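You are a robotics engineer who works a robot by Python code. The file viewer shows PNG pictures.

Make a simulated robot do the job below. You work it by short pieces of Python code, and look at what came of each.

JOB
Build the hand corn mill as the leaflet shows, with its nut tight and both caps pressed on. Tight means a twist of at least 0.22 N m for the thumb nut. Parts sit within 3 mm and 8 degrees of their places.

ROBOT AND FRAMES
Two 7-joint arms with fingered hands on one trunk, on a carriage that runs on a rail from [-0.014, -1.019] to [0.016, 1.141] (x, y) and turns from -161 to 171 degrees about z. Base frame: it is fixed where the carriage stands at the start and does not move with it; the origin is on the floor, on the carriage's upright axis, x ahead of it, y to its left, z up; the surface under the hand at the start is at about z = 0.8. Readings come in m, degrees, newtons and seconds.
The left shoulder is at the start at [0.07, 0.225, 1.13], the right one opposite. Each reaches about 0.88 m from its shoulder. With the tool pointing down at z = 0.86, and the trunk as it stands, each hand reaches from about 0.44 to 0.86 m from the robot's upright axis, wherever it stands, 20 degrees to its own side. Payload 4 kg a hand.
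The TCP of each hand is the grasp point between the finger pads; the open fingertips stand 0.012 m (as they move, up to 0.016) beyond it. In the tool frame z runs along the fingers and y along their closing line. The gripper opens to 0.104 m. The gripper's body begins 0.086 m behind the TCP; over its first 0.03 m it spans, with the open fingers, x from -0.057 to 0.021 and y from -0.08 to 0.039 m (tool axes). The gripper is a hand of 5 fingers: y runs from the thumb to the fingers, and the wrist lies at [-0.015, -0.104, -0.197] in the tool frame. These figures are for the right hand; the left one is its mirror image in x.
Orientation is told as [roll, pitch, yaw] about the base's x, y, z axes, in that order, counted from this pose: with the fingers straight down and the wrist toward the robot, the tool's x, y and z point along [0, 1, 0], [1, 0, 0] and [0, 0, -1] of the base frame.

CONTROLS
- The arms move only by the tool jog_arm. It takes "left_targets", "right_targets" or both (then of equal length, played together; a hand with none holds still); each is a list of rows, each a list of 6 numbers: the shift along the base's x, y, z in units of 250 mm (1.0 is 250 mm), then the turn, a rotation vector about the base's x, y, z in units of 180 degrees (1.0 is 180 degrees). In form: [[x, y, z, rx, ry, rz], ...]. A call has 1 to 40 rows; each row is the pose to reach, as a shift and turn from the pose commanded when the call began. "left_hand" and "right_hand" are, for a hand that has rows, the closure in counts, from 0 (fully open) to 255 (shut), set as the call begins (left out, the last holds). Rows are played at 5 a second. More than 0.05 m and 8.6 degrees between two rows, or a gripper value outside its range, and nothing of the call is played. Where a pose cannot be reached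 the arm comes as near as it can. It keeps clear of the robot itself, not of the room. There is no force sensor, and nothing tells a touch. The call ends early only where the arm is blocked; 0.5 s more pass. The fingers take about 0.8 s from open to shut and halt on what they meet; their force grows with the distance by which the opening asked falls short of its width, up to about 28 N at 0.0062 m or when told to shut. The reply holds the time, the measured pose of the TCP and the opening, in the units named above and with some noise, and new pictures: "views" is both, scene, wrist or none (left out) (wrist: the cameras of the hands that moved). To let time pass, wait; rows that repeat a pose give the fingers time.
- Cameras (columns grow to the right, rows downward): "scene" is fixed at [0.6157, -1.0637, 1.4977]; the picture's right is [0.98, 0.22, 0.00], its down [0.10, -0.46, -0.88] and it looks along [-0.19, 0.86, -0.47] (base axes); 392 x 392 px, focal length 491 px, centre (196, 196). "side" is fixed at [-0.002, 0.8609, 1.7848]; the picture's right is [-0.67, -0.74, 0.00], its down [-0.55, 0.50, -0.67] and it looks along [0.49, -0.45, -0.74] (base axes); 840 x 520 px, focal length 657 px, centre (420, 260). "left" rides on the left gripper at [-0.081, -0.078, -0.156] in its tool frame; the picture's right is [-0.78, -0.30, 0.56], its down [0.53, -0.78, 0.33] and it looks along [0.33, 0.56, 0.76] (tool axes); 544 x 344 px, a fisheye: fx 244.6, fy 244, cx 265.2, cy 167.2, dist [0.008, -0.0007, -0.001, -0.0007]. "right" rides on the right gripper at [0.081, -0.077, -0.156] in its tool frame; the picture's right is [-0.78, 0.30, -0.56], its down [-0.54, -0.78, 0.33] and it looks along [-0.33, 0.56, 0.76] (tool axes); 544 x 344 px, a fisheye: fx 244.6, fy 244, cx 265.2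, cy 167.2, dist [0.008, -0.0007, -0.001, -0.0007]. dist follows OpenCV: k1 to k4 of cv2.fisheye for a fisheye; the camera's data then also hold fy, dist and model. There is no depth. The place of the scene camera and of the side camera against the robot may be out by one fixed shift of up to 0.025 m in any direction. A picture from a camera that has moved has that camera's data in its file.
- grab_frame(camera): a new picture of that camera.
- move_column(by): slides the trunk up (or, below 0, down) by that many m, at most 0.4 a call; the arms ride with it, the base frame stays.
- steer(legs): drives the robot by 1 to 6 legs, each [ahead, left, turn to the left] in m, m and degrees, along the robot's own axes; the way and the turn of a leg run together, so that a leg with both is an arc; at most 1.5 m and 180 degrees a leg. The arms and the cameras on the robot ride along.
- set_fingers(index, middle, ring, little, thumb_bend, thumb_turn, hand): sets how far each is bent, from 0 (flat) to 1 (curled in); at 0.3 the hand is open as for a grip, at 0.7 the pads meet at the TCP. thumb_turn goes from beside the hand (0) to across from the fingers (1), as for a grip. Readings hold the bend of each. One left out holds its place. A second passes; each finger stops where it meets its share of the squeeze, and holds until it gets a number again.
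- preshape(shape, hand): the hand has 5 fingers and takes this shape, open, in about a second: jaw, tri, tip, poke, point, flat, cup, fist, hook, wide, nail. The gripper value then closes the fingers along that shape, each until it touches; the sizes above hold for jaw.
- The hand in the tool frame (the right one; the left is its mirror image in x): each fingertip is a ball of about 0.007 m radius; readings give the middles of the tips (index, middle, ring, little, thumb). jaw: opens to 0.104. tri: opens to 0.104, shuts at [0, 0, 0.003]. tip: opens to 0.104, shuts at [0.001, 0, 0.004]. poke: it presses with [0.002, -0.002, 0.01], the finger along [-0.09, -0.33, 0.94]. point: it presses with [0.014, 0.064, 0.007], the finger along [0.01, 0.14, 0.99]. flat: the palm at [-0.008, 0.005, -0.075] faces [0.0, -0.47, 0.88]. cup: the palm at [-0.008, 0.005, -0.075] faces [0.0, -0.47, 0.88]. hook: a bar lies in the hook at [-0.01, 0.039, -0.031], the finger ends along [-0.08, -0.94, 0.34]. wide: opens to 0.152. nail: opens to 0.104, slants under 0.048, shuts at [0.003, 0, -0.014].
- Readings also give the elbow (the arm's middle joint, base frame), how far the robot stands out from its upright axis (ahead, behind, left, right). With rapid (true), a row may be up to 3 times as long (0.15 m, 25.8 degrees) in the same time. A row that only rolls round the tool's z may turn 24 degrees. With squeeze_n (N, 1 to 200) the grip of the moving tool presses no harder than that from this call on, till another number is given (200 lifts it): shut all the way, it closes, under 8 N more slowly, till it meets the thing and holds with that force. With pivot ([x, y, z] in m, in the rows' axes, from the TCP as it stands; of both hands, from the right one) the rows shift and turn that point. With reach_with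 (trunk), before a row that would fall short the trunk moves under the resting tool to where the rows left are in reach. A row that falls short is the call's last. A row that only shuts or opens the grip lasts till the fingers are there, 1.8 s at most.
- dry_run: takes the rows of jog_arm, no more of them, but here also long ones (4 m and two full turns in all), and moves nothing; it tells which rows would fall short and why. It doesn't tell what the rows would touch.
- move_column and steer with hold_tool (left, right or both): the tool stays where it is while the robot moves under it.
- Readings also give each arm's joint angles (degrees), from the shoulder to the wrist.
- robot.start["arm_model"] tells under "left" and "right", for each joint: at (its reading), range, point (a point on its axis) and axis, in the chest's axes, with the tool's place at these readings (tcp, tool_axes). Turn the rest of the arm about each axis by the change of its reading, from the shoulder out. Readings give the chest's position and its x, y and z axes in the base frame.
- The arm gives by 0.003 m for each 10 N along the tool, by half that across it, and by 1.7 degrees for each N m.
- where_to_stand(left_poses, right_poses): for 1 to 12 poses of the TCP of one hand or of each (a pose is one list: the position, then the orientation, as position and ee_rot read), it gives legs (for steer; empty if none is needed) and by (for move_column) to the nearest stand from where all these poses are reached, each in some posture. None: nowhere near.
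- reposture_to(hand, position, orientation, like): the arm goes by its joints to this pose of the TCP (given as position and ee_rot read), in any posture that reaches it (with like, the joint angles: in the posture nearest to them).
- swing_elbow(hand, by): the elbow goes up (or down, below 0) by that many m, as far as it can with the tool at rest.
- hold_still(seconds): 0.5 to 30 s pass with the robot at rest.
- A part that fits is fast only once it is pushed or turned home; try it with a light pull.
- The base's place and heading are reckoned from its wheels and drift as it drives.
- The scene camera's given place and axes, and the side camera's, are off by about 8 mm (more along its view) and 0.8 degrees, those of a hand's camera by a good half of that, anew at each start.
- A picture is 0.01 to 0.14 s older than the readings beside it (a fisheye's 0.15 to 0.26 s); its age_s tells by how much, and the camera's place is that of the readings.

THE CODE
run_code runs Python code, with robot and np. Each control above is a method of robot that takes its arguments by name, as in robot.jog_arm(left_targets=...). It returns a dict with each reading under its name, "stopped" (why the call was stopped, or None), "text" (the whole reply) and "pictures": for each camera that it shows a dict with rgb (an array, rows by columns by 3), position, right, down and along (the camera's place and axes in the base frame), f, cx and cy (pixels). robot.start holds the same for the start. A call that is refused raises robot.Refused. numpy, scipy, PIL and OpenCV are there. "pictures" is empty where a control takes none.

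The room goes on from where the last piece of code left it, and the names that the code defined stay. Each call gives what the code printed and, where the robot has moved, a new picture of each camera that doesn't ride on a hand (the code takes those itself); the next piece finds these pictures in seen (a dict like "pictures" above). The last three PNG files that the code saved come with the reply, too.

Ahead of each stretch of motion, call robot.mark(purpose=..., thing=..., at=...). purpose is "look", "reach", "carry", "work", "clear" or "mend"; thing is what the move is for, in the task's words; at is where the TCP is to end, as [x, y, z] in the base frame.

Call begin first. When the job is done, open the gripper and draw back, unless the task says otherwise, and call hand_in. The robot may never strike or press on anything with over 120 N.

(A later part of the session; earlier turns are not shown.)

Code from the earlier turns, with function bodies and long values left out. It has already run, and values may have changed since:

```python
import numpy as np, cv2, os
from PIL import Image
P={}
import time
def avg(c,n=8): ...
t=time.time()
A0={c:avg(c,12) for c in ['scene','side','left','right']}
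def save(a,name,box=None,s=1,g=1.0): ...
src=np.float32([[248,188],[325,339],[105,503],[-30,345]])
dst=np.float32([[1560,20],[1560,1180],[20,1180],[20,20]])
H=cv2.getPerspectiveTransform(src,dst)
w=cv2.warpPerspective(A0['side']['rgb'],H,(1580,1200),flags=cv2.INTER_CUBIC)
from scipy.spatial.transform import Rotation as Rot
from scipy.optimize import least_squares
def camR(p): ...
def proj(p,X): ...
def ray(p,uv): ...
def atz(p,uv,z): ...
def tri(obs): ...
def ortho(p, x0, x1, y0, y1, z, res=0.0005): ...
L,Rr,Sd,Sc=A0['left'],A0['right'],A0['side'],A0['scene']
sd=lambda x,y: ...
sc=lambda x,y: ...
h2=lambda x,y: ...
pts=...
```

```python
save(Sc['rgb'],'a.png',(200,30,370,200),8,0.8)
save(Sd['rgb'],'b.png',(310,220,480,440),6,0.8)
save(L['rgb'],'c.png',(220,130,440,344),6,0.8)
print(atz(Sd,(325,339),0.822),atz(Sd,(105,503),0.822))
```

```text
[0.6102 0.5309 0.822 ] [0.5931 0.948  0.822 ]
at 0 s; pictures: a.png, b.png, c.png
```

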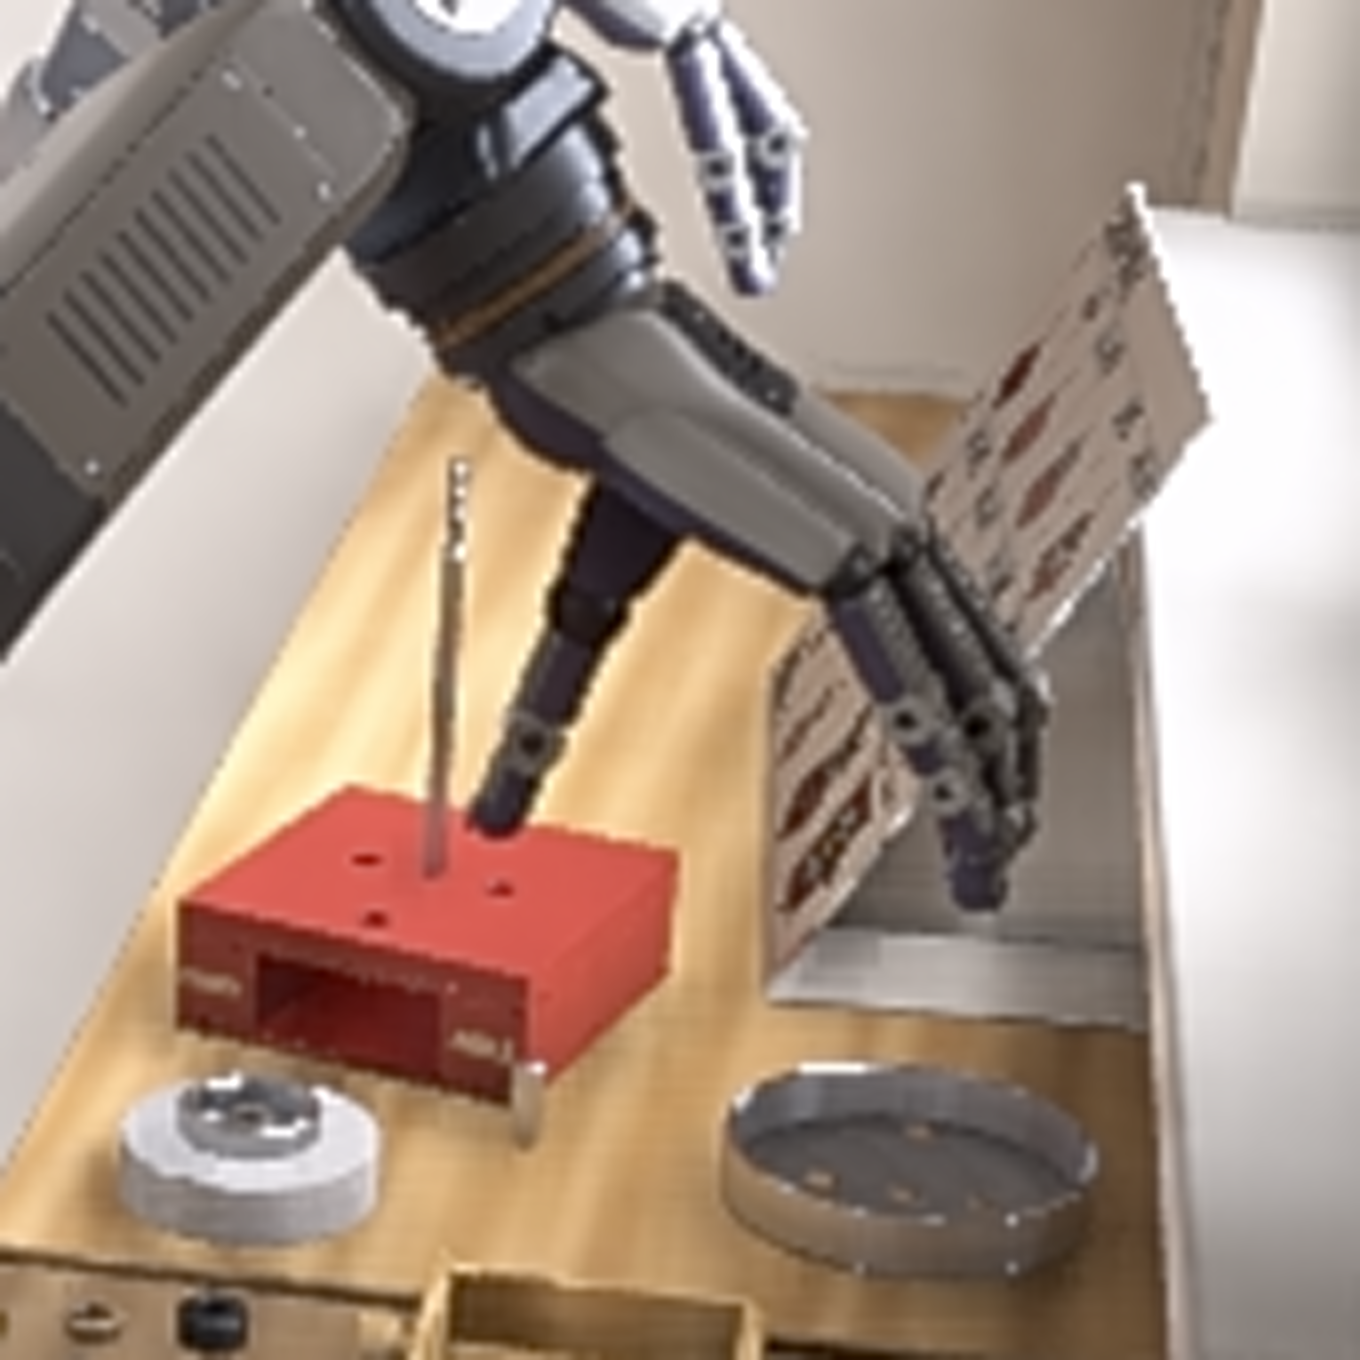

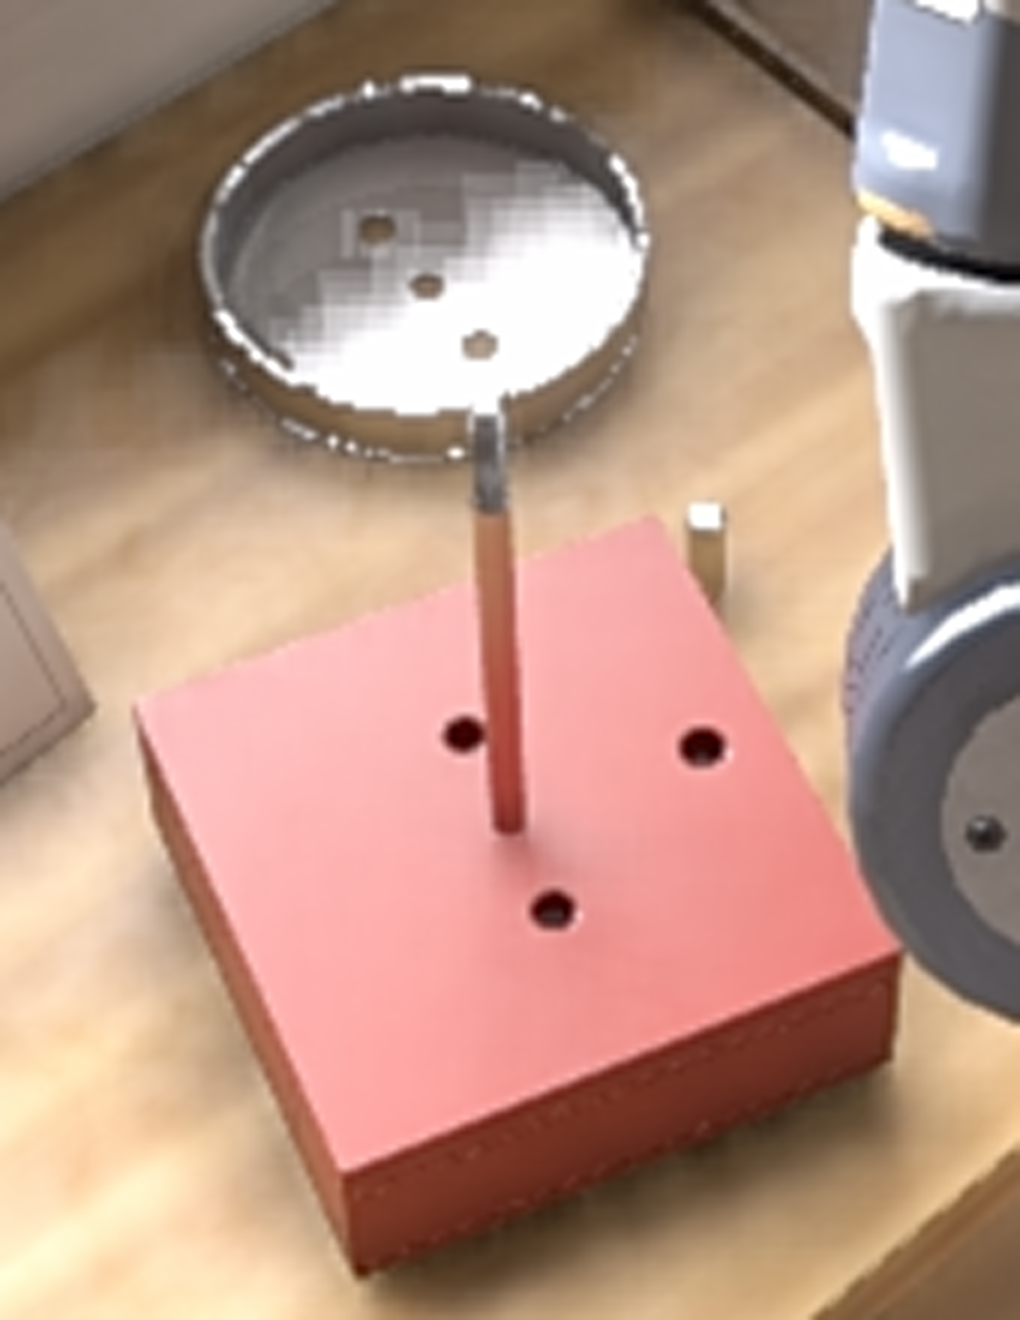

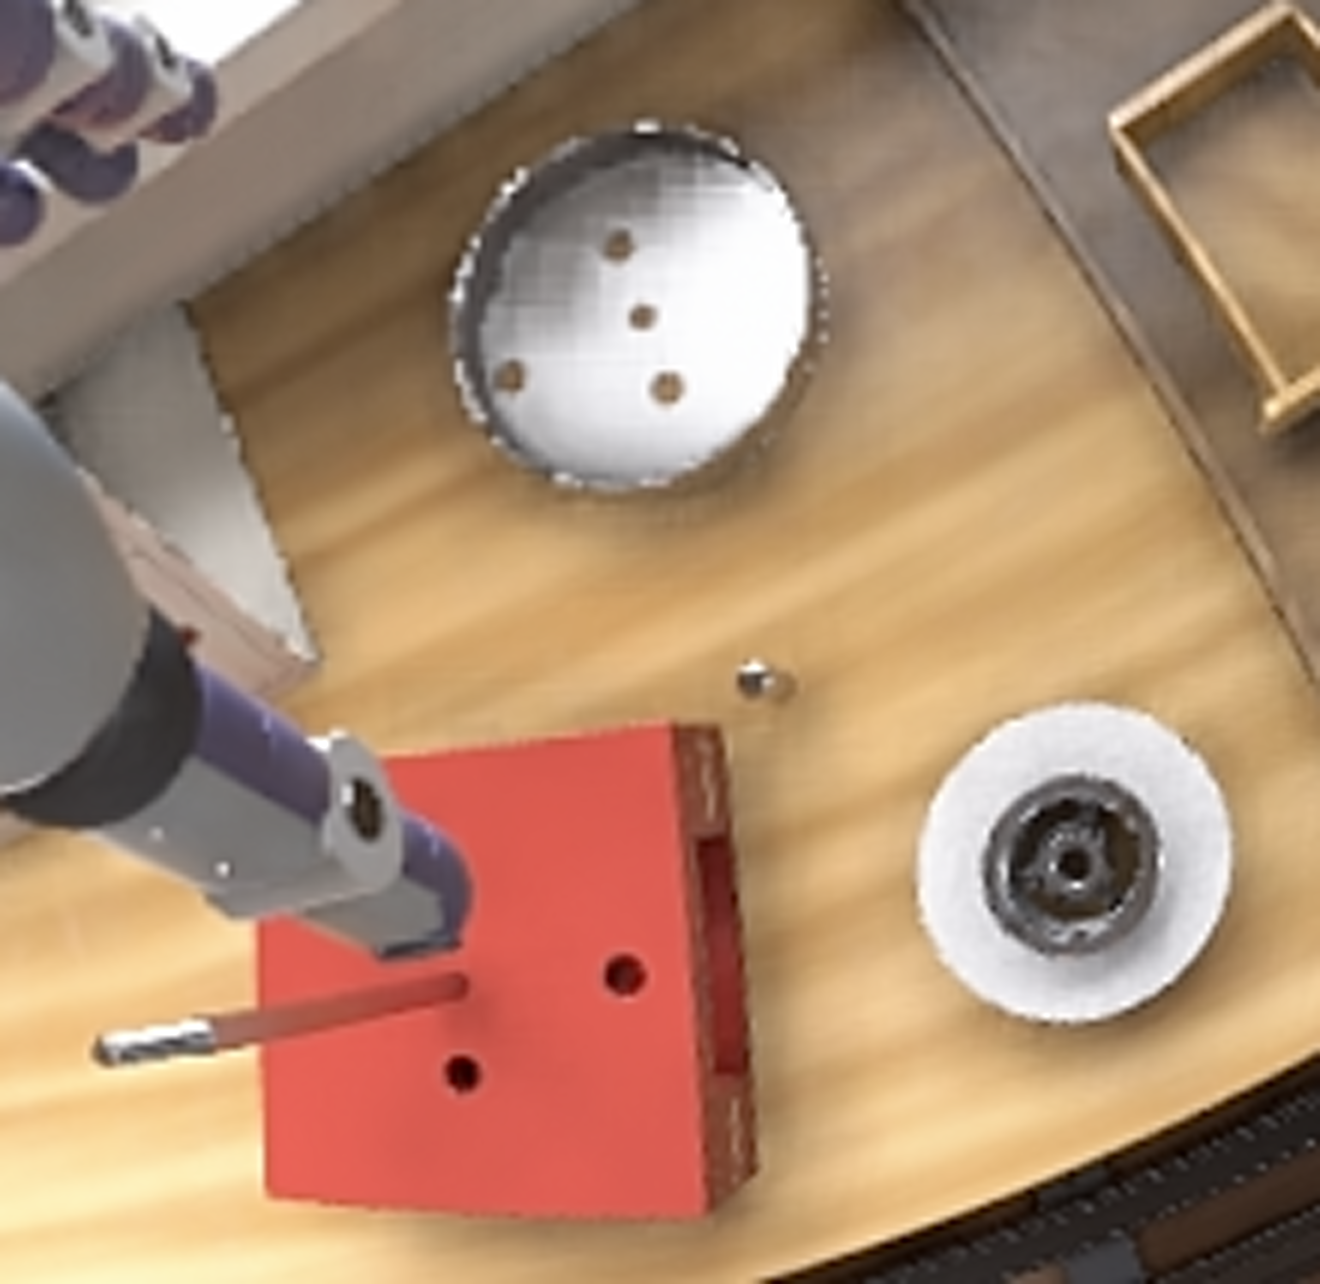

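```python
R0=np.array([[0,1,0],[1,0,0],[0,0,-1]],float).T   # columns: tool x,y,z in base
def Rt(rpy): return Rot.from_euler('xyz',rpy,degrees=True).as_matrix()@R0
def rpy(R): return Rot.from_matrix(R@R0.T).as_euler('xyz',degrees=True)
def Rz(a): return Rot.from_euler('z',a,degrees=True).as_matrix()
def Rx(a): return Rot.from_euler('x',a,degrees=True).as_matrix()
def Ry(a): return Rot.from_euler('y',a,degrees=True).as_matrix()
AM=robot.start['arm_model']
def fk(h,q):
    m=AM[h]; R=np.eye(3); t=np.zeros(3); P=[]
    for i in range(7):
        a=np.array(m['axis'][i]); a=a/np.linalg.norm(a); p=np.array(m['point'][i])
        P.append(R@p+t)
        Ri=Rot.from_rotvec(a*np.radians(q[i]-m['at'][i])).as_matrix()
        t=t+R@(p-Ri@p); R=R@Ri
    return R@np.array(m['tcp'])+t, R@np.array(m['tool_axes']).T, np.array(P)
def ik(h,pos,R,chest,q0,w=0.002):
    m=AM[h]; lo,hi=np.array(m['range']).T; mid=(lo+hi)/2; half=(hi-lo)/2
    def f(q):
        p,Rq,_=fk(h,q)
        return np.r_[(p+chest-pos)*10,Rot.from_matrix(Rq@R.T).as_rotvec()*2,w*((q-mid)/half)**3*10]
    s=least_squares(f,np.clip(q0,lo+1,hi-1),bounds=(lo,hi),x_scale=50)
    return s.x,np.linalg.norm(s.fun[:6]),np.min(np.minimum(s.x-lo,hi-s.x))
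for yc in [0.15,0.22,0.3]:
  for zc in [1.25]:
    ch=np.array([0,yc,zc]); print('yc',yc,zc)
    for nm,pos,rp in [('bed',(0.683,-0.2,0.85),(25,0,0)),('collar',(0.575,-0.315,0.84),(0,0,0)),('white',(0.36,-0.245,0.83),(0,0,0)),('brass',(0.365,0.15,0.83),(0,0,45)),
       ('rodlow',(0.47,0.485,0.9),(25,0,45)),('rodhi',(0.47,0.485,1.08),(25,0,45)),('rodhi0',(0.47,0.485,1.08),(0,0,45)),('rodhi0',(0.47,0.485,1.06),(0,0,0)),('rodhi0',(0.47,0.485,1.06),(0,0,120))]:
        q,e,mg=ik('right',np.array(pos),Rt(rp),ch,np.array([40,30,-20,90,-90,60,-90.]))
        print(' ',nm,rp,np.round(q),round(e,3),round(mg))
print(robot.start['right_joint angles'])
print([m for m in dir(robot) if not m.startswith('_')])
r=robot.grab_frame(camera='left'); print(r['text'],r['taken'])
```

```text
yc 0.15 1.25
  bed (25, 0, 0) [  53.   48.  -64.   61.  -90.   35. -172.] 0.101 0
  collar (0, 0, 0) [  67.   69.  -96.   83. -117.   27. -148.] 0.0 24
  white (0, 0, 0) [ 101.   94. -147.  124. -164.   32. -107.] 0.073 0
  brass (0, 0, 45) [  53.   35.  -97.  123. -162.   61. -123.] 0.0 2
  rodlow (25, 0, 45) [  70.  -17.  -96.   56. -108.   36. -140.] 0.0 6
  rodhi (25, 0, 45) [  91.  -15.  -91.   66.  -95.   46. -133.] 0.0 8
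  rodhi0 (0, 0, 45) [  94.  -23.  -90.   65. -113.   63. -131.] 0.037 0
  rodhi0 (0, 0, 0) [  90.  -23.  -90.   72. -127.   83.  -85.] 0.492 0
  rodhi0 (0, 0, 120) [ 115.  -19. -121.   83.  -90.    9. -172.] 1.168 0
yc 0.22 1.25
  bed (25, 0, 0) [  53.   52.  -65.   59.  -90.   35. -172.] 0.318 0
  collar (0, 0, 0) [  76.   70. -110.   73.  -91.   20. -172.] 0.029 0
  white (0, 0, 0) [  66.   97. -114.  116. -164.   20. -108.] 0.001 0
  brass (0, 0, 45) [  44.   48.  -88.  127. -159.   55. -134.] 0.0 5
  rodlow (25, 0, 45) [  73.   -4.  -99.   73. -112.   34. -132.] 0.0 19
  rodhi (25, 0, 45) [  91.   -2.  -91.   82.  -97.   46. -129.] 0.0 21
  rodhi0 (0, 0, 45) [ 101.  -11.  -96.   81. -109.   60. -124.] 0.0 12
  rodhi0 (0, 0, 0) [  92.  -23.  -90.   72. -125.   92.  -85.] 0.022 0
  rodhi0 (0, 0, 120) [ 117.  -23. -138.   59. -164.  -52.  -91.] 0.203 0
yc 0.3 1.25
  bed (25, 0, 0) [  55.   55.  -67.   55.  -90.   34. -172.] 0.586 0
  collar (0, 0, 0) [  79.   70. -117.   66.  -90.   16. -172.] 0.309 0
  white (0, 0, 0) [  48.   99.  -97.  103. -138.    6. -133.] 0.001 26
  brass (0, 0, 45) [  39.   63.  -82.  129. -153.   44. -144.] 0.0 11
  rodlow (25, 0, 45) [  74.    9. -101.   86. -113.   33. -131.] 0.0 32
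  rodhi (25, 0, 45) [  91.   11.  -90.   95.  -98.   47. -130.] 0.0 34
  rodhi0 (0, 0, 45) [ 102.    2.  -98.   97. -110.   59. -121.] 0.0 25
  rodhi0 (0, 0, 0) [ 106.  -11. -103.   90. -111.   82.  -74.] 0.0 12
  rodhi0 (0, 0, 120) [ 122.  -17. -141.   68. -164.  -53.  -95.] 0.0 0
[98.0, 31.1, -67.7, 93.5, -114.3, 97.2, -124.0]
['Refused', 'start']
taken
at 0 s; pictures: none, as the robot has not moved
```

```python
def rv(a,th): 
    a=np.asarray(a,float); K=np.array([[0,-a[2],a[1]],[a[2],0,-a[0]],[-a[1],a[0],0]]); return np.eye(3)+np.sin(th)*K+(1-np.cos(th))*K@K
def sp1(k,p,q):
    pp=p-k*(k@p); qq=q-k*(k@q); return np.arctan2(k@np.cross(pp,qq),pp@qq)
def dec3(a1,a2,a3,R):
    q=R@a3; p=a3; c=a1@a2; al=(c*(a2@p)-a1@q)/(c*c-1); be=(c*(a1@q)-a2@p)/(c*c-1); n=np.cross(a1,a2)
    g2=(1-al*al-be*be-2*al*be*c)/(n@n)
    if g2<0: return []
    out=[]
    for s in (1,-1):
        z=al*a1+be*a2+s*np.sqrt(g2)*n
        t2=sp1(a2,p,z); t1=sp1(a1,z,q); R3=(rv(a1,t1)@rv(a2,t2)).T@R
        t3=sp1(a3,a2,R3@a2); out.append(np.array([t1,t2,t3]))
    return out
KM={}
for h in AM:
    m=AM[h]; ax=np.array(m['axis']); ax/=np.linalg.norm(ax,axis=1)[:,None]; pt=np.array(m['point'])
    q4=np.linspace(12,144,200); W=np.array([pt[3]+rv(ax[3],np.radians(a-m['at'][3]))@(pt[5]-pt[3]) for a in q4])
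    TA=Rot.from_matrix(np.array(m['tool_axes']).T).as_matrix()
    KM[h]=dict(ax=ax,pt=pt,q4=q4,d=np.linalg.norm(W-pt[1],axis=1),TA=TA,wt=TA.T@(pt[5]-np.array(m['tcp'])),at=np.array(m['at']),rg=np.array(m['range']))
def allik(h,pos,R,chest,head=0,n=36):
    k=KM[h]; ax,pt=k['ax'],k['pt']; Hh=Rz(head); pos=Hh.T@(np.array(pos)-chest); R=Hh.T@R
    W=pos+R@k['wt']; v=W-pt[1]; d=np.linalg.norm(v)
    if d>k['d'].max() or d<k['d'].min(): return []
    q4=np.interp(-d,-k['d'],k['q4']); R4=rv(ax[3],np.radians(q4-k['at'][3])); v0=pt[3]+R4@(pt[5]-pt[3])-pt[1]
    c=np.cross(v0,v); Ra=rv(c/np.linalg.norm(c),np.arctan2(np.linalg.norm(c),v0@v)); out=[]
    for psi in np.linspace(0,2*np.pi,n,endpoint=False):
        Rs=rv(v/d,psi)@Ra
        for s in dec3(ax[0],ax[1],ax[2],Rs):
            qs=(np.degrees(s)+k['at'][:3]+180)%360-180
            if np.any(qs<k['rg'][:3,0]) or np.any(qs>k['rg'][:3,1]): continue
            for w in dec3(ax[4],ax[5],ax[6],(Rs@R4).T@R@k['TA'].T):
                q=np.r_[qs,q4,(np.degrees(w)+k['at'][4:]+180)%360-180]
                mg=np.min(np.minimum(q-k['rg'][:,0],k['rg'][:,1]-q))
                el=Hh@(pt[1]+Rs@(pt[3]-pt[1]))+chest
                out.append((mg,q,el))
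    return out
def best(h,pos,R,chest,head=0,branch=None,zmin=0.95):
    o=[s for s in allik(h,pos,R,chest,head) if s[2][2]>zmin and (branch is None or np.sign(s[1][4])==branch)]
    return max(o,key=lambda s:s[0]) if o else (-99,np.zeros(7),np.zeros(3))
print(KM['right']['d'][[0,-1]])
for yc in [0.2,0.28]:
  for zc in [1.25]:
    ch=np.array([0,yc,zc]); print('yc',yc,zc)
    for nm,pos,ro in [('bed',(0.683,-0.2,0.85),25),('ring',(0.67,-0.05,0.85),25),('collar',(0.575,-0.315,0.84),0),('white',(0.36,-0.245,0.83),0),('brass',(0.365,0.15,0.83),0),
       ('rodlow',(0.47,0.485,0.9),25),('rodhi',(0.47,0.485,1.08),25),('rodhi0',(0.47,0.485,1.07),0)]:
        for br in (-1,1):
            print('%7s'%nm,'%2d'%br,' '.join('%4d'%best('right',pos,Rt((ro,0,y)),ch,branch=br)[0] for y in range(-90,181,15)))
print('          ',' '.join('%4d'%y for y in range(-90,181,15)))
```

```text
[0.6606 0.2428]
yc 0.2 1.25
    bed -1   34   41   44   23   39   21   28   21  -99  -99  -99  -99  -99  -99  -99  -99  -99  -99  -99
    bed  1   34   45   59   69   67   58   45   21  -99  -99  -99  -99  -99  -99  -99  -99  -99  -99  -99
   ring -1   29   30   38   14   15   31   24   23   35   15  -99  -99  -99  -99  -99  -99  -99  -99  -99
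   ring  1   21   31   42   56   59   64   68   58   43   15  -99  -99  -99  -99  -99  -99  -99  -99  -99
 collar -1   36   34   36   40   33   38   26   30   49   47   32  -99  -99  -99  -99  -99  -99  -99  -99
 collar  1   36   42   51   57   61   64   68   66   58   47   32  -99  -99  -99  -99  -99  -99  -99  -99
  white -1   23   15   19    9   10   22   25   30   35   40   41   50   51   43   39   36   31   28   27
  white  1   23   22   19   19   19   22   25   30   35   39   41   44   45   43   39   36   28   22   14
  brass -1   18   17   17   18   17   14   17   16   -4    5   15   17   28   33   38   43   43   40   33
  brass  1    5    0    3    9   15   20   17   16   16   17   20   24   28   33   38   43   43   40   33
 rodlow -1  -99  -99  -99  -99  -99    4    9   13   16   15    3    5  -99  -99  -99  -99  -99  -99  -99
 rodlow  1  -99  -99  -99  -99  -99    5   10   14   16   15   12    5  -99  -99  -99  -99  -99  -99  -99
  rodhi -1  -99  -99  -99  -99  -99    4   10   14   17   17   12    7    0  -99  -99  -99  -99  -99  -99
  rodhi  1  -99  -99  -99  -99  -99    4   10   14   17   17   15   10    0  -99  -99  -99  -99  -99  -99
 rodhi0 -1  -99  -99  -99  -99  -99  -99  -99    0    4    8   10    1    8    6    0  -99  -99  -99  -99
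 rodhi0  1  -99  -99  -99  -99  -99  -99  -99    0    4    8   10   11    9    6    0  -99  -99  -99  -99
yc 0.28 1.25
    bed -1   41   49   36   34   34   34   14  -99  -99  -99  -99  -99  -99  -99  -99  -99  -99  -99  -99
    bed  1   42   55   65   62   55   42   14  -99  -99  -99  -99  -99  -99  -99  -99  -99  -99  -99  -99
   ring -1   30   36   44   18   22   50   18   30   26  -99  -99  -99  -99  -99  -99  -99  -99  -99  -99
   ring  1   27   37   49   60   64   70   61   48   26  -99  -99  -99  -99  -99  -99  -99  -99  -99  -99
 collar -1   40   39   42   43   42   36   38   46   32  -99  -99  -99  -99  -99  -99  -99  -99  -99  -99
 collar  1   43   49   58   64   67   63   56   46   32  -99  -99  -99  -99  -99  -99  -99  -99  -99  -99
  white -1   24   24   16   16   29   33   34   43   48   53   41   54   44   36   30   27   28   26   22
  white  1   32   29   27   28   29   33   37   43   39   40   41   43   39   36   30   25   28   26   21
  brass -1   19   19   17   14   14   13   11  -10    0   12   18   22   27   32   36   40   42   38   31
  brass  1    6    1    5   12   16   13   11   11   12   15   18   22   27   32   36   40   42   38   31
 rodlow -1  -99  -99  -99    6   12   15   17   18   27   29   12   18   14    1  -99  -99  -99  -99  -99
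 rodlow  1  -99  -99  -99    6   13   19   24   27   29   29   26   21   14    1  -99  -99  -99  -99  -99
  rodhi -1  -99  -99  -99    5   11   17   23   28   30   31   14   19   18    9  -99  -99  -99  -99  -99
  rodhi  1  -99  -99  -99    5   11   17   23   28   30   31   29   24   18    9  -99  -99  -99  -99  -99
 rodhi0 -1  -99  -99  -99  -99    0    5   10   14   18   22   24   10   17   21   17   11    4  -99  -99
 rodhi0  1  -99  -99  -99  -99    0    5   10   14   18   22   24   24   24   21   17   11    4  -99  -99
            -90  -75  -60  -45  -30  -15    0   15   30   45   60   75   90  105  120  135  150  165  180
at 0 s; pictures: none, as the robot has not moved
```

```python
def cr(x0,y0,s): return lambda x,y:(x0+(x+.5)/s-.5,y0+(y+.5)/s-.5)
ca,cb,cc=cr(200,30,8),cr(310,220,6),cr(220,130,6)
print('leaf TR',*tri([(Sd,(248,188)),(Sc,ca(1215,420))]))
print('leaf BR',*tri([(Sd,cb(93,712)),(Sc,ca(765,997)),(L,cc(318,660))]))
print('base FR',*tri([(Sd,cb(657,515)),(Sc,ca(527,978)),(L,cc(672,722))]))
print('base FL',*tri([(Sd,cb(903,950)),(Sc,ca(178,903)),(L,cc(708,1216))]))
print('base BL',*tri([(Sd,cb(343,1172)),(Sc,ca(350,786)),(L,cc(266,1195))]))
print('base BR',*tri([(Sd,cb(132,708)),(Sc,ca(680,852))]))
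print('base BL bot',*tri([(Sd,cb(890,1058)),(Sc,ca(177,1025)),(L,cc(758,1172))]))
print('pan c',*tri([(Sd,cb(427,286)),(Sc,ca(902,1196)),(L,cc(642,317))]))
print('dowel1 top',*tri([(Sd,cb(705,515)),(Sc,ca(530,1068)),(L,cc(755,678))]))
print('sill corner top',*tri([(L,h2(915,20)),(Rr,h2(447,303)),(Sc,sc(1135,608))]))
save(Sc['rgb'],'a.png',(290,0,392,392),4,1.0)
save(Rr['rgb'],'b.png',(100,0,330,200),5,0.8)
```

```text
leaf TR [0.7576 0.5357 1.0823] [np.float64(0.0026529457861414014), np.float64(0.0026529457861412162)]
leaf BR [0.6131 0.5254 0.8223] [np.float64(0.004327683234208705), np.float64(0.007215314289046551), np.float64(0.00895308785734234)]
base FR [0.5202 0.3847 0.8818] [np.float64(0.002959622913700145), np.float64(0.006218470922309868), np.float64(0.007019588631375574)]
base FL [0.3713 0.434  0.8781] [np.float64(0.002919413344755628), np.float64(0.007217495499961349), np.float64(0.00867141876451021)]
base BL [0.4213 0.585  0.8779] [np.float64(0.0034101803188400204), np.float64(0.007015011283116957), np.float64(0.008611769704682528)]
base BR [0.5655 0.5414 0.8815] [np.float64(0.001575892849125181), np.float64(0.0015758928491252794)]
base BL bot [0.3719 0.4346 0.8227] [np.float64(0.0032205530636768686), np.float64(0.007048472817613441), np.float64(0.00865539495999047)]
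pan c [0.6717 0.3474 0.823 ] [np.float64(0.0018448842898920149), np.float64(0.005137686963938263), np.float64(0.0044463092269185584)]
dowel1 top [0.5256 0.3608 0.8548] [np.float64(0.0021691799465211534), np.float64(0.006136950028421792), np.float64(0.006539623613156527)]
sill corner top [ 0.7301 -0.0888  0.9848] [np.float64(0.007294005943321755), np.float64(0.006422288232665123), np.float64(0.0018268933438482901)]
at 0 s; pictures: a.png, b.png
```

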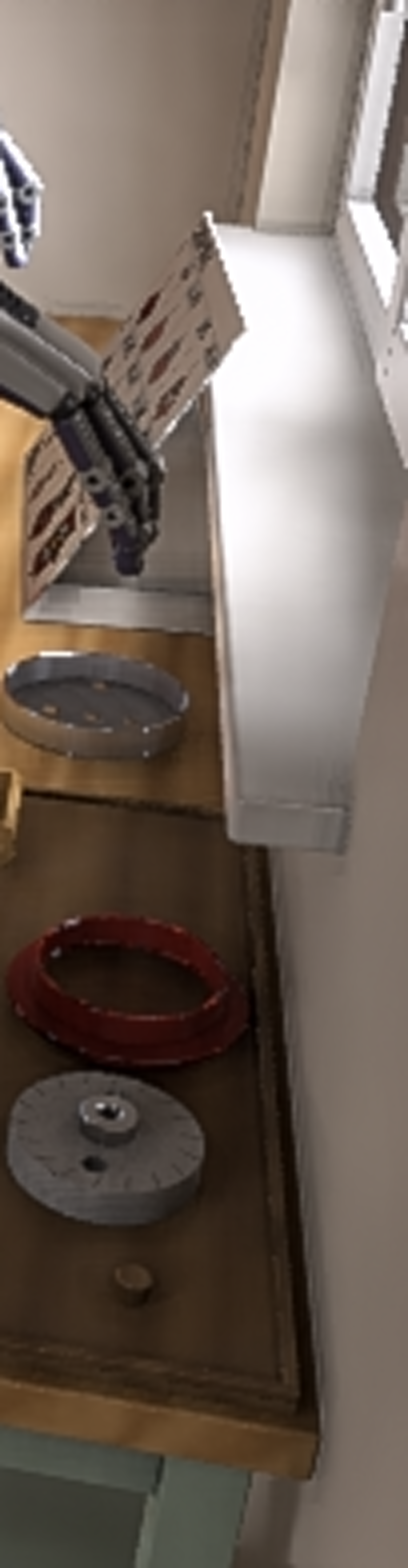

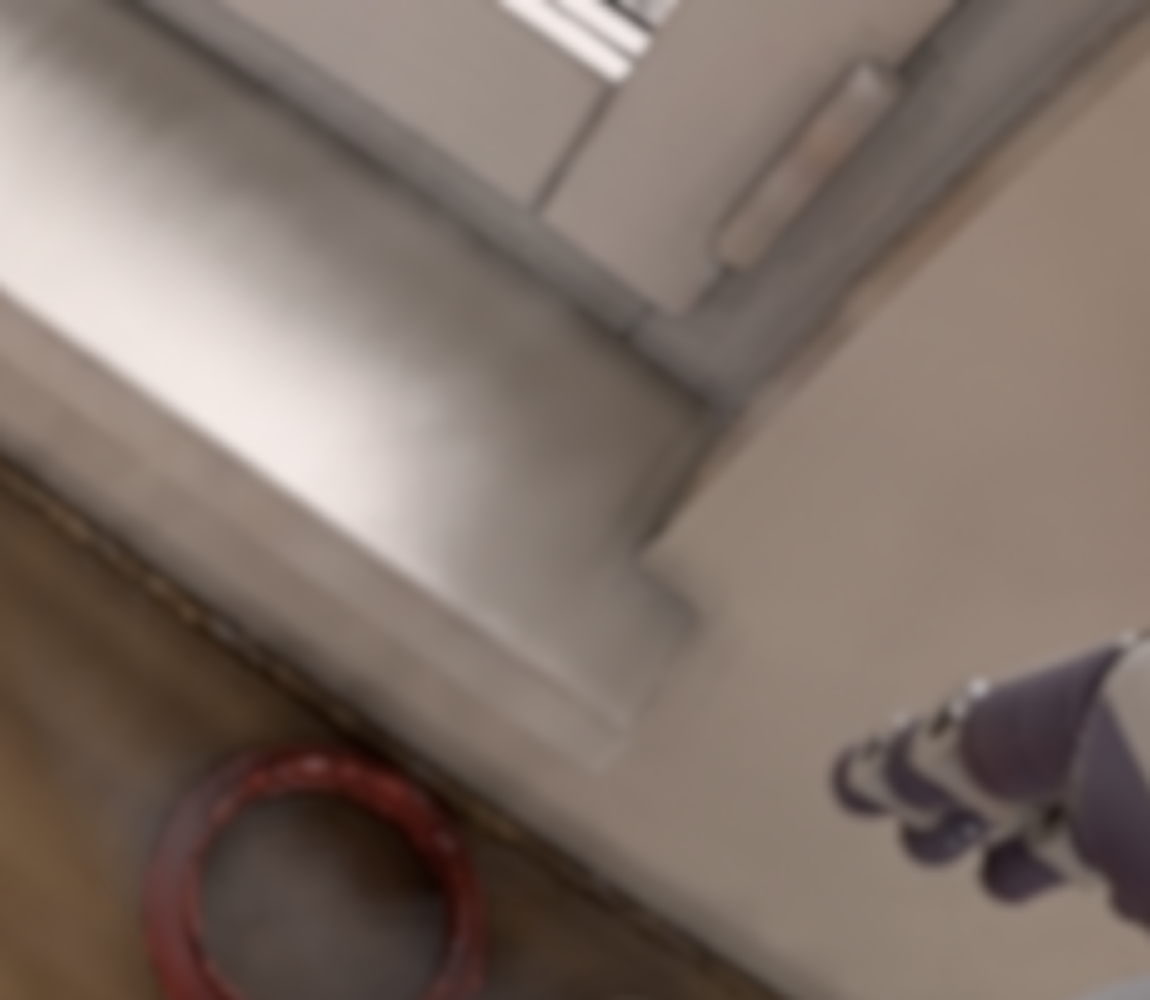

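```python
st=robot.start
def mount(h,p,pos,rp):
    R=Rt(rp); return R.T@(p['position']-np.array(pos)), R.T@camR(p)
MT={'left':mount('left',L,st['left_position'],st['left_ee_rot']),'right':mount('right',Rr,st['right_position'],st['right_ee_rot'])}
print(MT)
def camat(h,pos,R):
    p={k:v for k,v in (L if h=='left' else Rr).items() if k!='rgb'}; t,M=MT[h]; C=R@M
    p.update(position=np.array(pos)+R@t,right=C[:,0],down=C[:,1],along=C[:,2]); return p
mask=np.zeros((344,544),np.uint8); cv2.circle(mask,(265,167),265,1,-1)
cv2.fillPoly(mask,[(np.array([(0,385),(120,390),(330,225),(400,225),(515,290),(450,345),(460,400),(600,550),(570,585),(420,520),(330,480),(240,600),(235,688),(0,688)])/2).astype(np.int32)],0)
mask=cv2.erode(mask,np.ones((9,9)),borderValue=0)
BR=np.array([0.613,0.525,0.822]); eu=np.array([-0.017,0.417,0]); ev=np.array([0.145,0.006,0.26]); nl=np.cross(ev,eu); nl/=np.linalg.norm(nl); print(nl)
G=np.array([BR+a*eu+b*ev for a,b in [(0.03,0.9),(0.25,0.9),(0.03,0.6),(0.03,0.33),(0.03,0.05),(0.25,0.05),(0.5,0.05),(0.75,0.05),(0.75,0.3),(0.75,0.6),(0.5,0.6),(0.5,0.3),(0.25,0.45),(0.85,0.3)]])
hp=np.array([[-0.006,0.066,0.01],[0.03,0.066,0.01],[0.05,0.065,-0.015],[0,-0.066,0.01],[0.06,0.04,-0.08],[-0.1,-0.078,-0.156]])
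rng=np.random.default_rng(0); res=[]
for i in range(60000):
    rp=rng.uniform([-40,-70,-60],[40,10,60]); pos=rng.uniform([0.5,0.6,0.9],[0.7,0.95,1.15]); R=Rt(rp)
    H_=pos+hp@R.T
    if ((H_-BR)@nl).min()<0.035 or H_[:,2].min()<0.87: continue
    c=camat('left',pos,R); uv=np.round(proj(c,G)).astype(int)
    if uv.min()<0 or uv[:,0].max()>543 or uv[:,1].max()>343 or not mask[uv[:,1],uv[:,0]].all(): continue
    d=G-c['position']; dn=np.linalg.norm(d,axis=1); s=dn/np.sqrt(np.abs(d@nl)/dn)
    res.append((s.mean()+0.0003*np.abs(rp).sum(),s.mean(),pos,rp,c['position']))
res.sort(key=lambda r:r[0])
for r in res[:8]: print(np.round(r[1],3),r[2],np.round(r[3]),r[4],[round(best('left',r[2],Rt(r[3]),np.array([0,0.28,1.25]),branch=b)[0]) for b in (1,-1)])
```

```text
{'left': (array([-0.0811, -0.0768, -0.1561]), array([[-0.7761,  0.5346,  0.3345],
       [-0.2965, -0.7774,  0.5547],
       [ 0.5566,  0.3314,  0.7618]])), 'right': (array([ 0.0806, -0.0794, -0.1559]), array([[-0.7756, -0.5366, -0.3324],
       [ 0.2982, -0.7756,  0.5563],
       [-0.5563,  0.3323,  0.7616]]))}
[-0.8725 -0.0356  0.4874]
0.358 [0.5958 0.7485 1.0024] [ 19. -18. -51.] [0.4271 0.7534 1.0939] [60, 61]
0.36 [0.5761 0.7646 1.0554] [ 25. -38. -21.] [0.4085 0.679  1.0932] [34, 34]
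0.357 [0.6081 0.7782 1.0572] [ 36. -24. -44.] [0.4255 0.7361 1.099 ] [49, 49]
0.378 [0.5482 0.8107 1.0203] [ -3. -29.   5.] [0.4101 0.7254 1.123 ] [41, 40]
0.368 [0.5397 0.7684 1.0059] [-18. -20.  33.] [0.4449 0.6718 1.1421] [30, 30]
0.37 [0.539  0.8339 0.9563] [-20. -31.  17.] [0.3965 0.7663 1.0659] [51, 28]
0.377 [0.5491 0.8175 1.0187] [  4. -36.  -5.] [0.3914 0.7381 1.0941] [43, 33]
0.364 [0.6194 0.7983 1.0493] [ 29. -18. -42.] [0.4439 0.7599 1.1171] [58, 53]
at 0 s; pictures: none, as the robot has not moved
```

```python
for i in range(4):
    for h in ['left','right']:
        p=robot.grab_frame(camera=h)['pictures'][h]; print(h,p['position'],p['along'],p['right'])
for yc in [0.22,0.28]:
  for zc in [1.25]:
    ch=np.array([0,yc,zc]); print('yc',yc,zc)
    for nm,pos,ro in [('pan',(0.672,0.347,0.84),-25),('runner',(0.42,0.3,0.84),-25),('park',(0.45,0.68,0.84),-25),('dowel',(0.526,0.36,0.85),0),('hole',(0.47,0.485,0.9),0),
       ('rodlow',(0.47,0.485,0.9),-25),('rodhi',(0.47,0.485,1.08),-25)]:
        for br in (1,-1):
            print('%7s'%nm,'%2d'%br,' '.join('%4d'%best('left',pos,Rt((ro,0,y)),ch,branch=br)[0] for y in range(-150,136,15)))
print('          ',' '.join('%4d'%y for y in range(-150,136,15)))
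```

```text
left [0.4483 0.2569 1.3131] [ 0.5561  0.3344 -0.7608] [-0.2955 -0.7761 -0.5571]
right [ 0.528  -0.0348  1.2801] [ 0.5557 -0.3334 -0.7616] [ 0.2969 -0.7761  0.5563]
left [0.4483 0.2569 1.3131] [ 0.5561  0.3344 -0.7608] [-0.2955 -0.7761 -0.5571]
right [ 0.528  -0.0348  1.2801] [ 0.5557 -0.3334 -0.7616] [ 0.2969 -0.7761  0.5563]
left [0.4483 0.2569 1.3131] [ 0.5561  0.3344 -0.7608] [-0.2955 -0.7761 -0.5571]
right [ 0.528  -0.0348  1.2801] [ 0.5557 -0.3334 -0.7616] [ 0.2969 -0.7761  0.5563]
left [0.4483 0.2569 1.3131] [ 0.5561  0.3344 -0.7608] [-0.2955 -0.7761 -0.5571]
right [ 0.528  -0.0348  1.2801] [ 0.5557 -0.3334 -0.7616] [ 0.2969 -0.7761  0.5563]
yc 0.22 1.25
    pan  1  -99  -99  -99  -99  -99  -99  -99   31   50   56   58   57   55   47   35   25   18   13  -99  -99
    pan -1  -99  -99  -99  -99  -99  -99  -99   31   25    7   40   17   14   38   33   27   28   21  -99  -99
 runner  1   26   34   38   43   48   50   42   35   29   23   19   18   18   14    7   15   16   15   16   19
 runner -1   26   34   38   44   42   31   20   15   29   16   12   18   18   16   14   15   16   15   16   19
   park  1   20   18   16   19   22   27   34   42   49   58   51   45   38   32   29   28   28   15    5   12
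   park -1   18   16   16   19   24   30   41   50   51   45   35   28   32   15   13   28   28   18   23   19
  dowel  1   32   37   42   51   57   52   46   40   37   34   34   35   30   26   24   16   10    4   -2    0
  dowel -1   32   37   47   53   54   37   26   23   23   13   13   19   22   26   24   23   20   22   20   18
   hole  1   31   33   40   45   46   40   34   29   24   20   18   17   18   21   22   18    9    2   -4    2
   hole -1   31   33   42   45   46   40   31   20   24   20   14   13   18   21   22   18   19   20   18   17
 rodlow  1   18   22   25   29   35   41   46   47   39   32   25   19   15   13   14   12    6   14   16   14
 rodlow -1   18   22   25   31   36   47   40   29   13   16   25   18    2   -1   14   17   15   16   16   14
  rodhi  1    9   13   15   19   24   29   38   39   31   23   15    9    5    3    3    7   -1    4   13   10
  rodhi -1    9   13   15   23   28   34   28   26   20   20   15    9    5    3    3    7   12   13   13   10
yc 0.28 1.25
    pan  1  -99  -99  -99  -99  -99  -99  -99   32   46   50   51   50   47   42   33   24   18   10  -99  -99
    pan -1  -99  -99  -99  -99  -99  -99  -99   32   21   21   33   16   31   32   30   27   21   10  -99  -99
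 runner  1   25   31   39   46   52   51   43   36   30   25   22   21   23   10   10   16   14   13   11   11
 runner -1   25   31   39   46   39   27   14   32   26    7   -8   21   23   13   15   17   15   13   11   11
   park  1   19   21   23   24   28   33   39   44   56   51   43   36   30   26   24   24   19    8   10   16
   park -1   19   21   23   24   31   37   48   54   43   28   21   36   20    8    6   24   20   21   20   17
  dowel  1   34   39   45   53   58   52   46   41   38   37   37   35   31   24   23   15    9    2   -1    1
  dowel -1   34   39   46   55   46   34   19   31   19   14   17   22   26   24   25   21   22   20   17   19
   hole  1   30   39   42   48   42   36   31   26   21   18   17   17   19   23   20   12    6   -3   -1    8
   hole -1   30   39   42   48   42   36   26   15   21   17   12   15   19   23   20   18   21   19   18   18
 rodlow  1   20   25   28   32   37   43   50   42   35   27   21   16   14   13   15    4   11   17   15   15
 rodlow -1   20   25   28   35   42   45   32   24    3   27   21    9   -2   13   13   17   15   17   15   15
  rodhi  1   12   13   16   21   27   36   41   34   26   18   11    6    3    3    5    2    1    9   13   14
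  rodhi -1   12   16   20   25   35   32   23   20   14   18   11    6    3    3    5   10   15   18   13   14
           -150 -135 -120 -105  -90  -75  -60  -45  -30  -15    0   15   30   45   60   75   90  105  120  135
at 0 s; pictures: none, as the robot has not moved
```

```python
def show(r,keys=('position','ee_rot','opening','joint angles')):
    print('t',r['time'],'stopped',r['stopped'],'chest',r['chest position'],r['robot x, y, heading'])
    for h in ('left','right'): print(' ',h,*[r[h+'_'+k] for k in keys])
robot.mark(purpose='reach',thing='stand in front of the mill base and its parts',at=[0.527,0.618,1.277])
r=robot.move_column(by=0.12); show(r)
r=robot.steer(legs=[[0.001,0.28,0]]); show(r); last=r
IM={'L0':L,'R0':Rr,'Sd0':Sd,'Sc0':Sc}
IM['L1']=avg('left',6); IM['R1']=avg('right',6); IM['Sd1']=avg('side',6); IM['Sc1']=avg('scene',6)
print(IM['L1']['position'],IM['R1']['position'],IM['Sd1']['position'])
save(IM['L1']['rgb'],'l.png',s=2.5); save(IM['R1']['rgb'],'r.png',s=2.5,g=0.8)
```

```text
t 2.2 stopped None chest [0.0008, 0.0005, 1.2525] [0.0029, 0.0001, -0.1]
  left [0.526, 0.3379, 1.2776] [0.0, -0.1, 0.0] 0.1039 [75.5, 51.1, -24.7, 104.7, 64.0, -115.2, 30.0]
  right [0.6075, -0.1149, 1.2423] [0.0, 0.0, -0.1] 0.1036 [97.7, 31.2, -67.6, 93.7, -114.5, 97.2, -123.9]
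t 4.6 stopped None chest [0.0044, 0.2843, 1.2505] [0.0062, 0.2818, 0.1]
  left [0.5281, 0.6239, 1.2776] [-0.1, -0.1, 0.3] 0.1039 [75.6, 51.1, -24.8, 104.7, 64.0, -115.2, 30.0]
  right [0.6104, 0.1701, 1.2432] [-0.1, 0.0, 0.2] 0.1036 [97.8, 31.1, -67.6, 93.6, -114.5, 97.2, -124.0]
[0.4519 0.5428 1.4339] [0.5327 0.2507 1.3997] [-0.002   0.8609  1.7848]
at 5 s; pictures: scene, side, l.png, r.png
```

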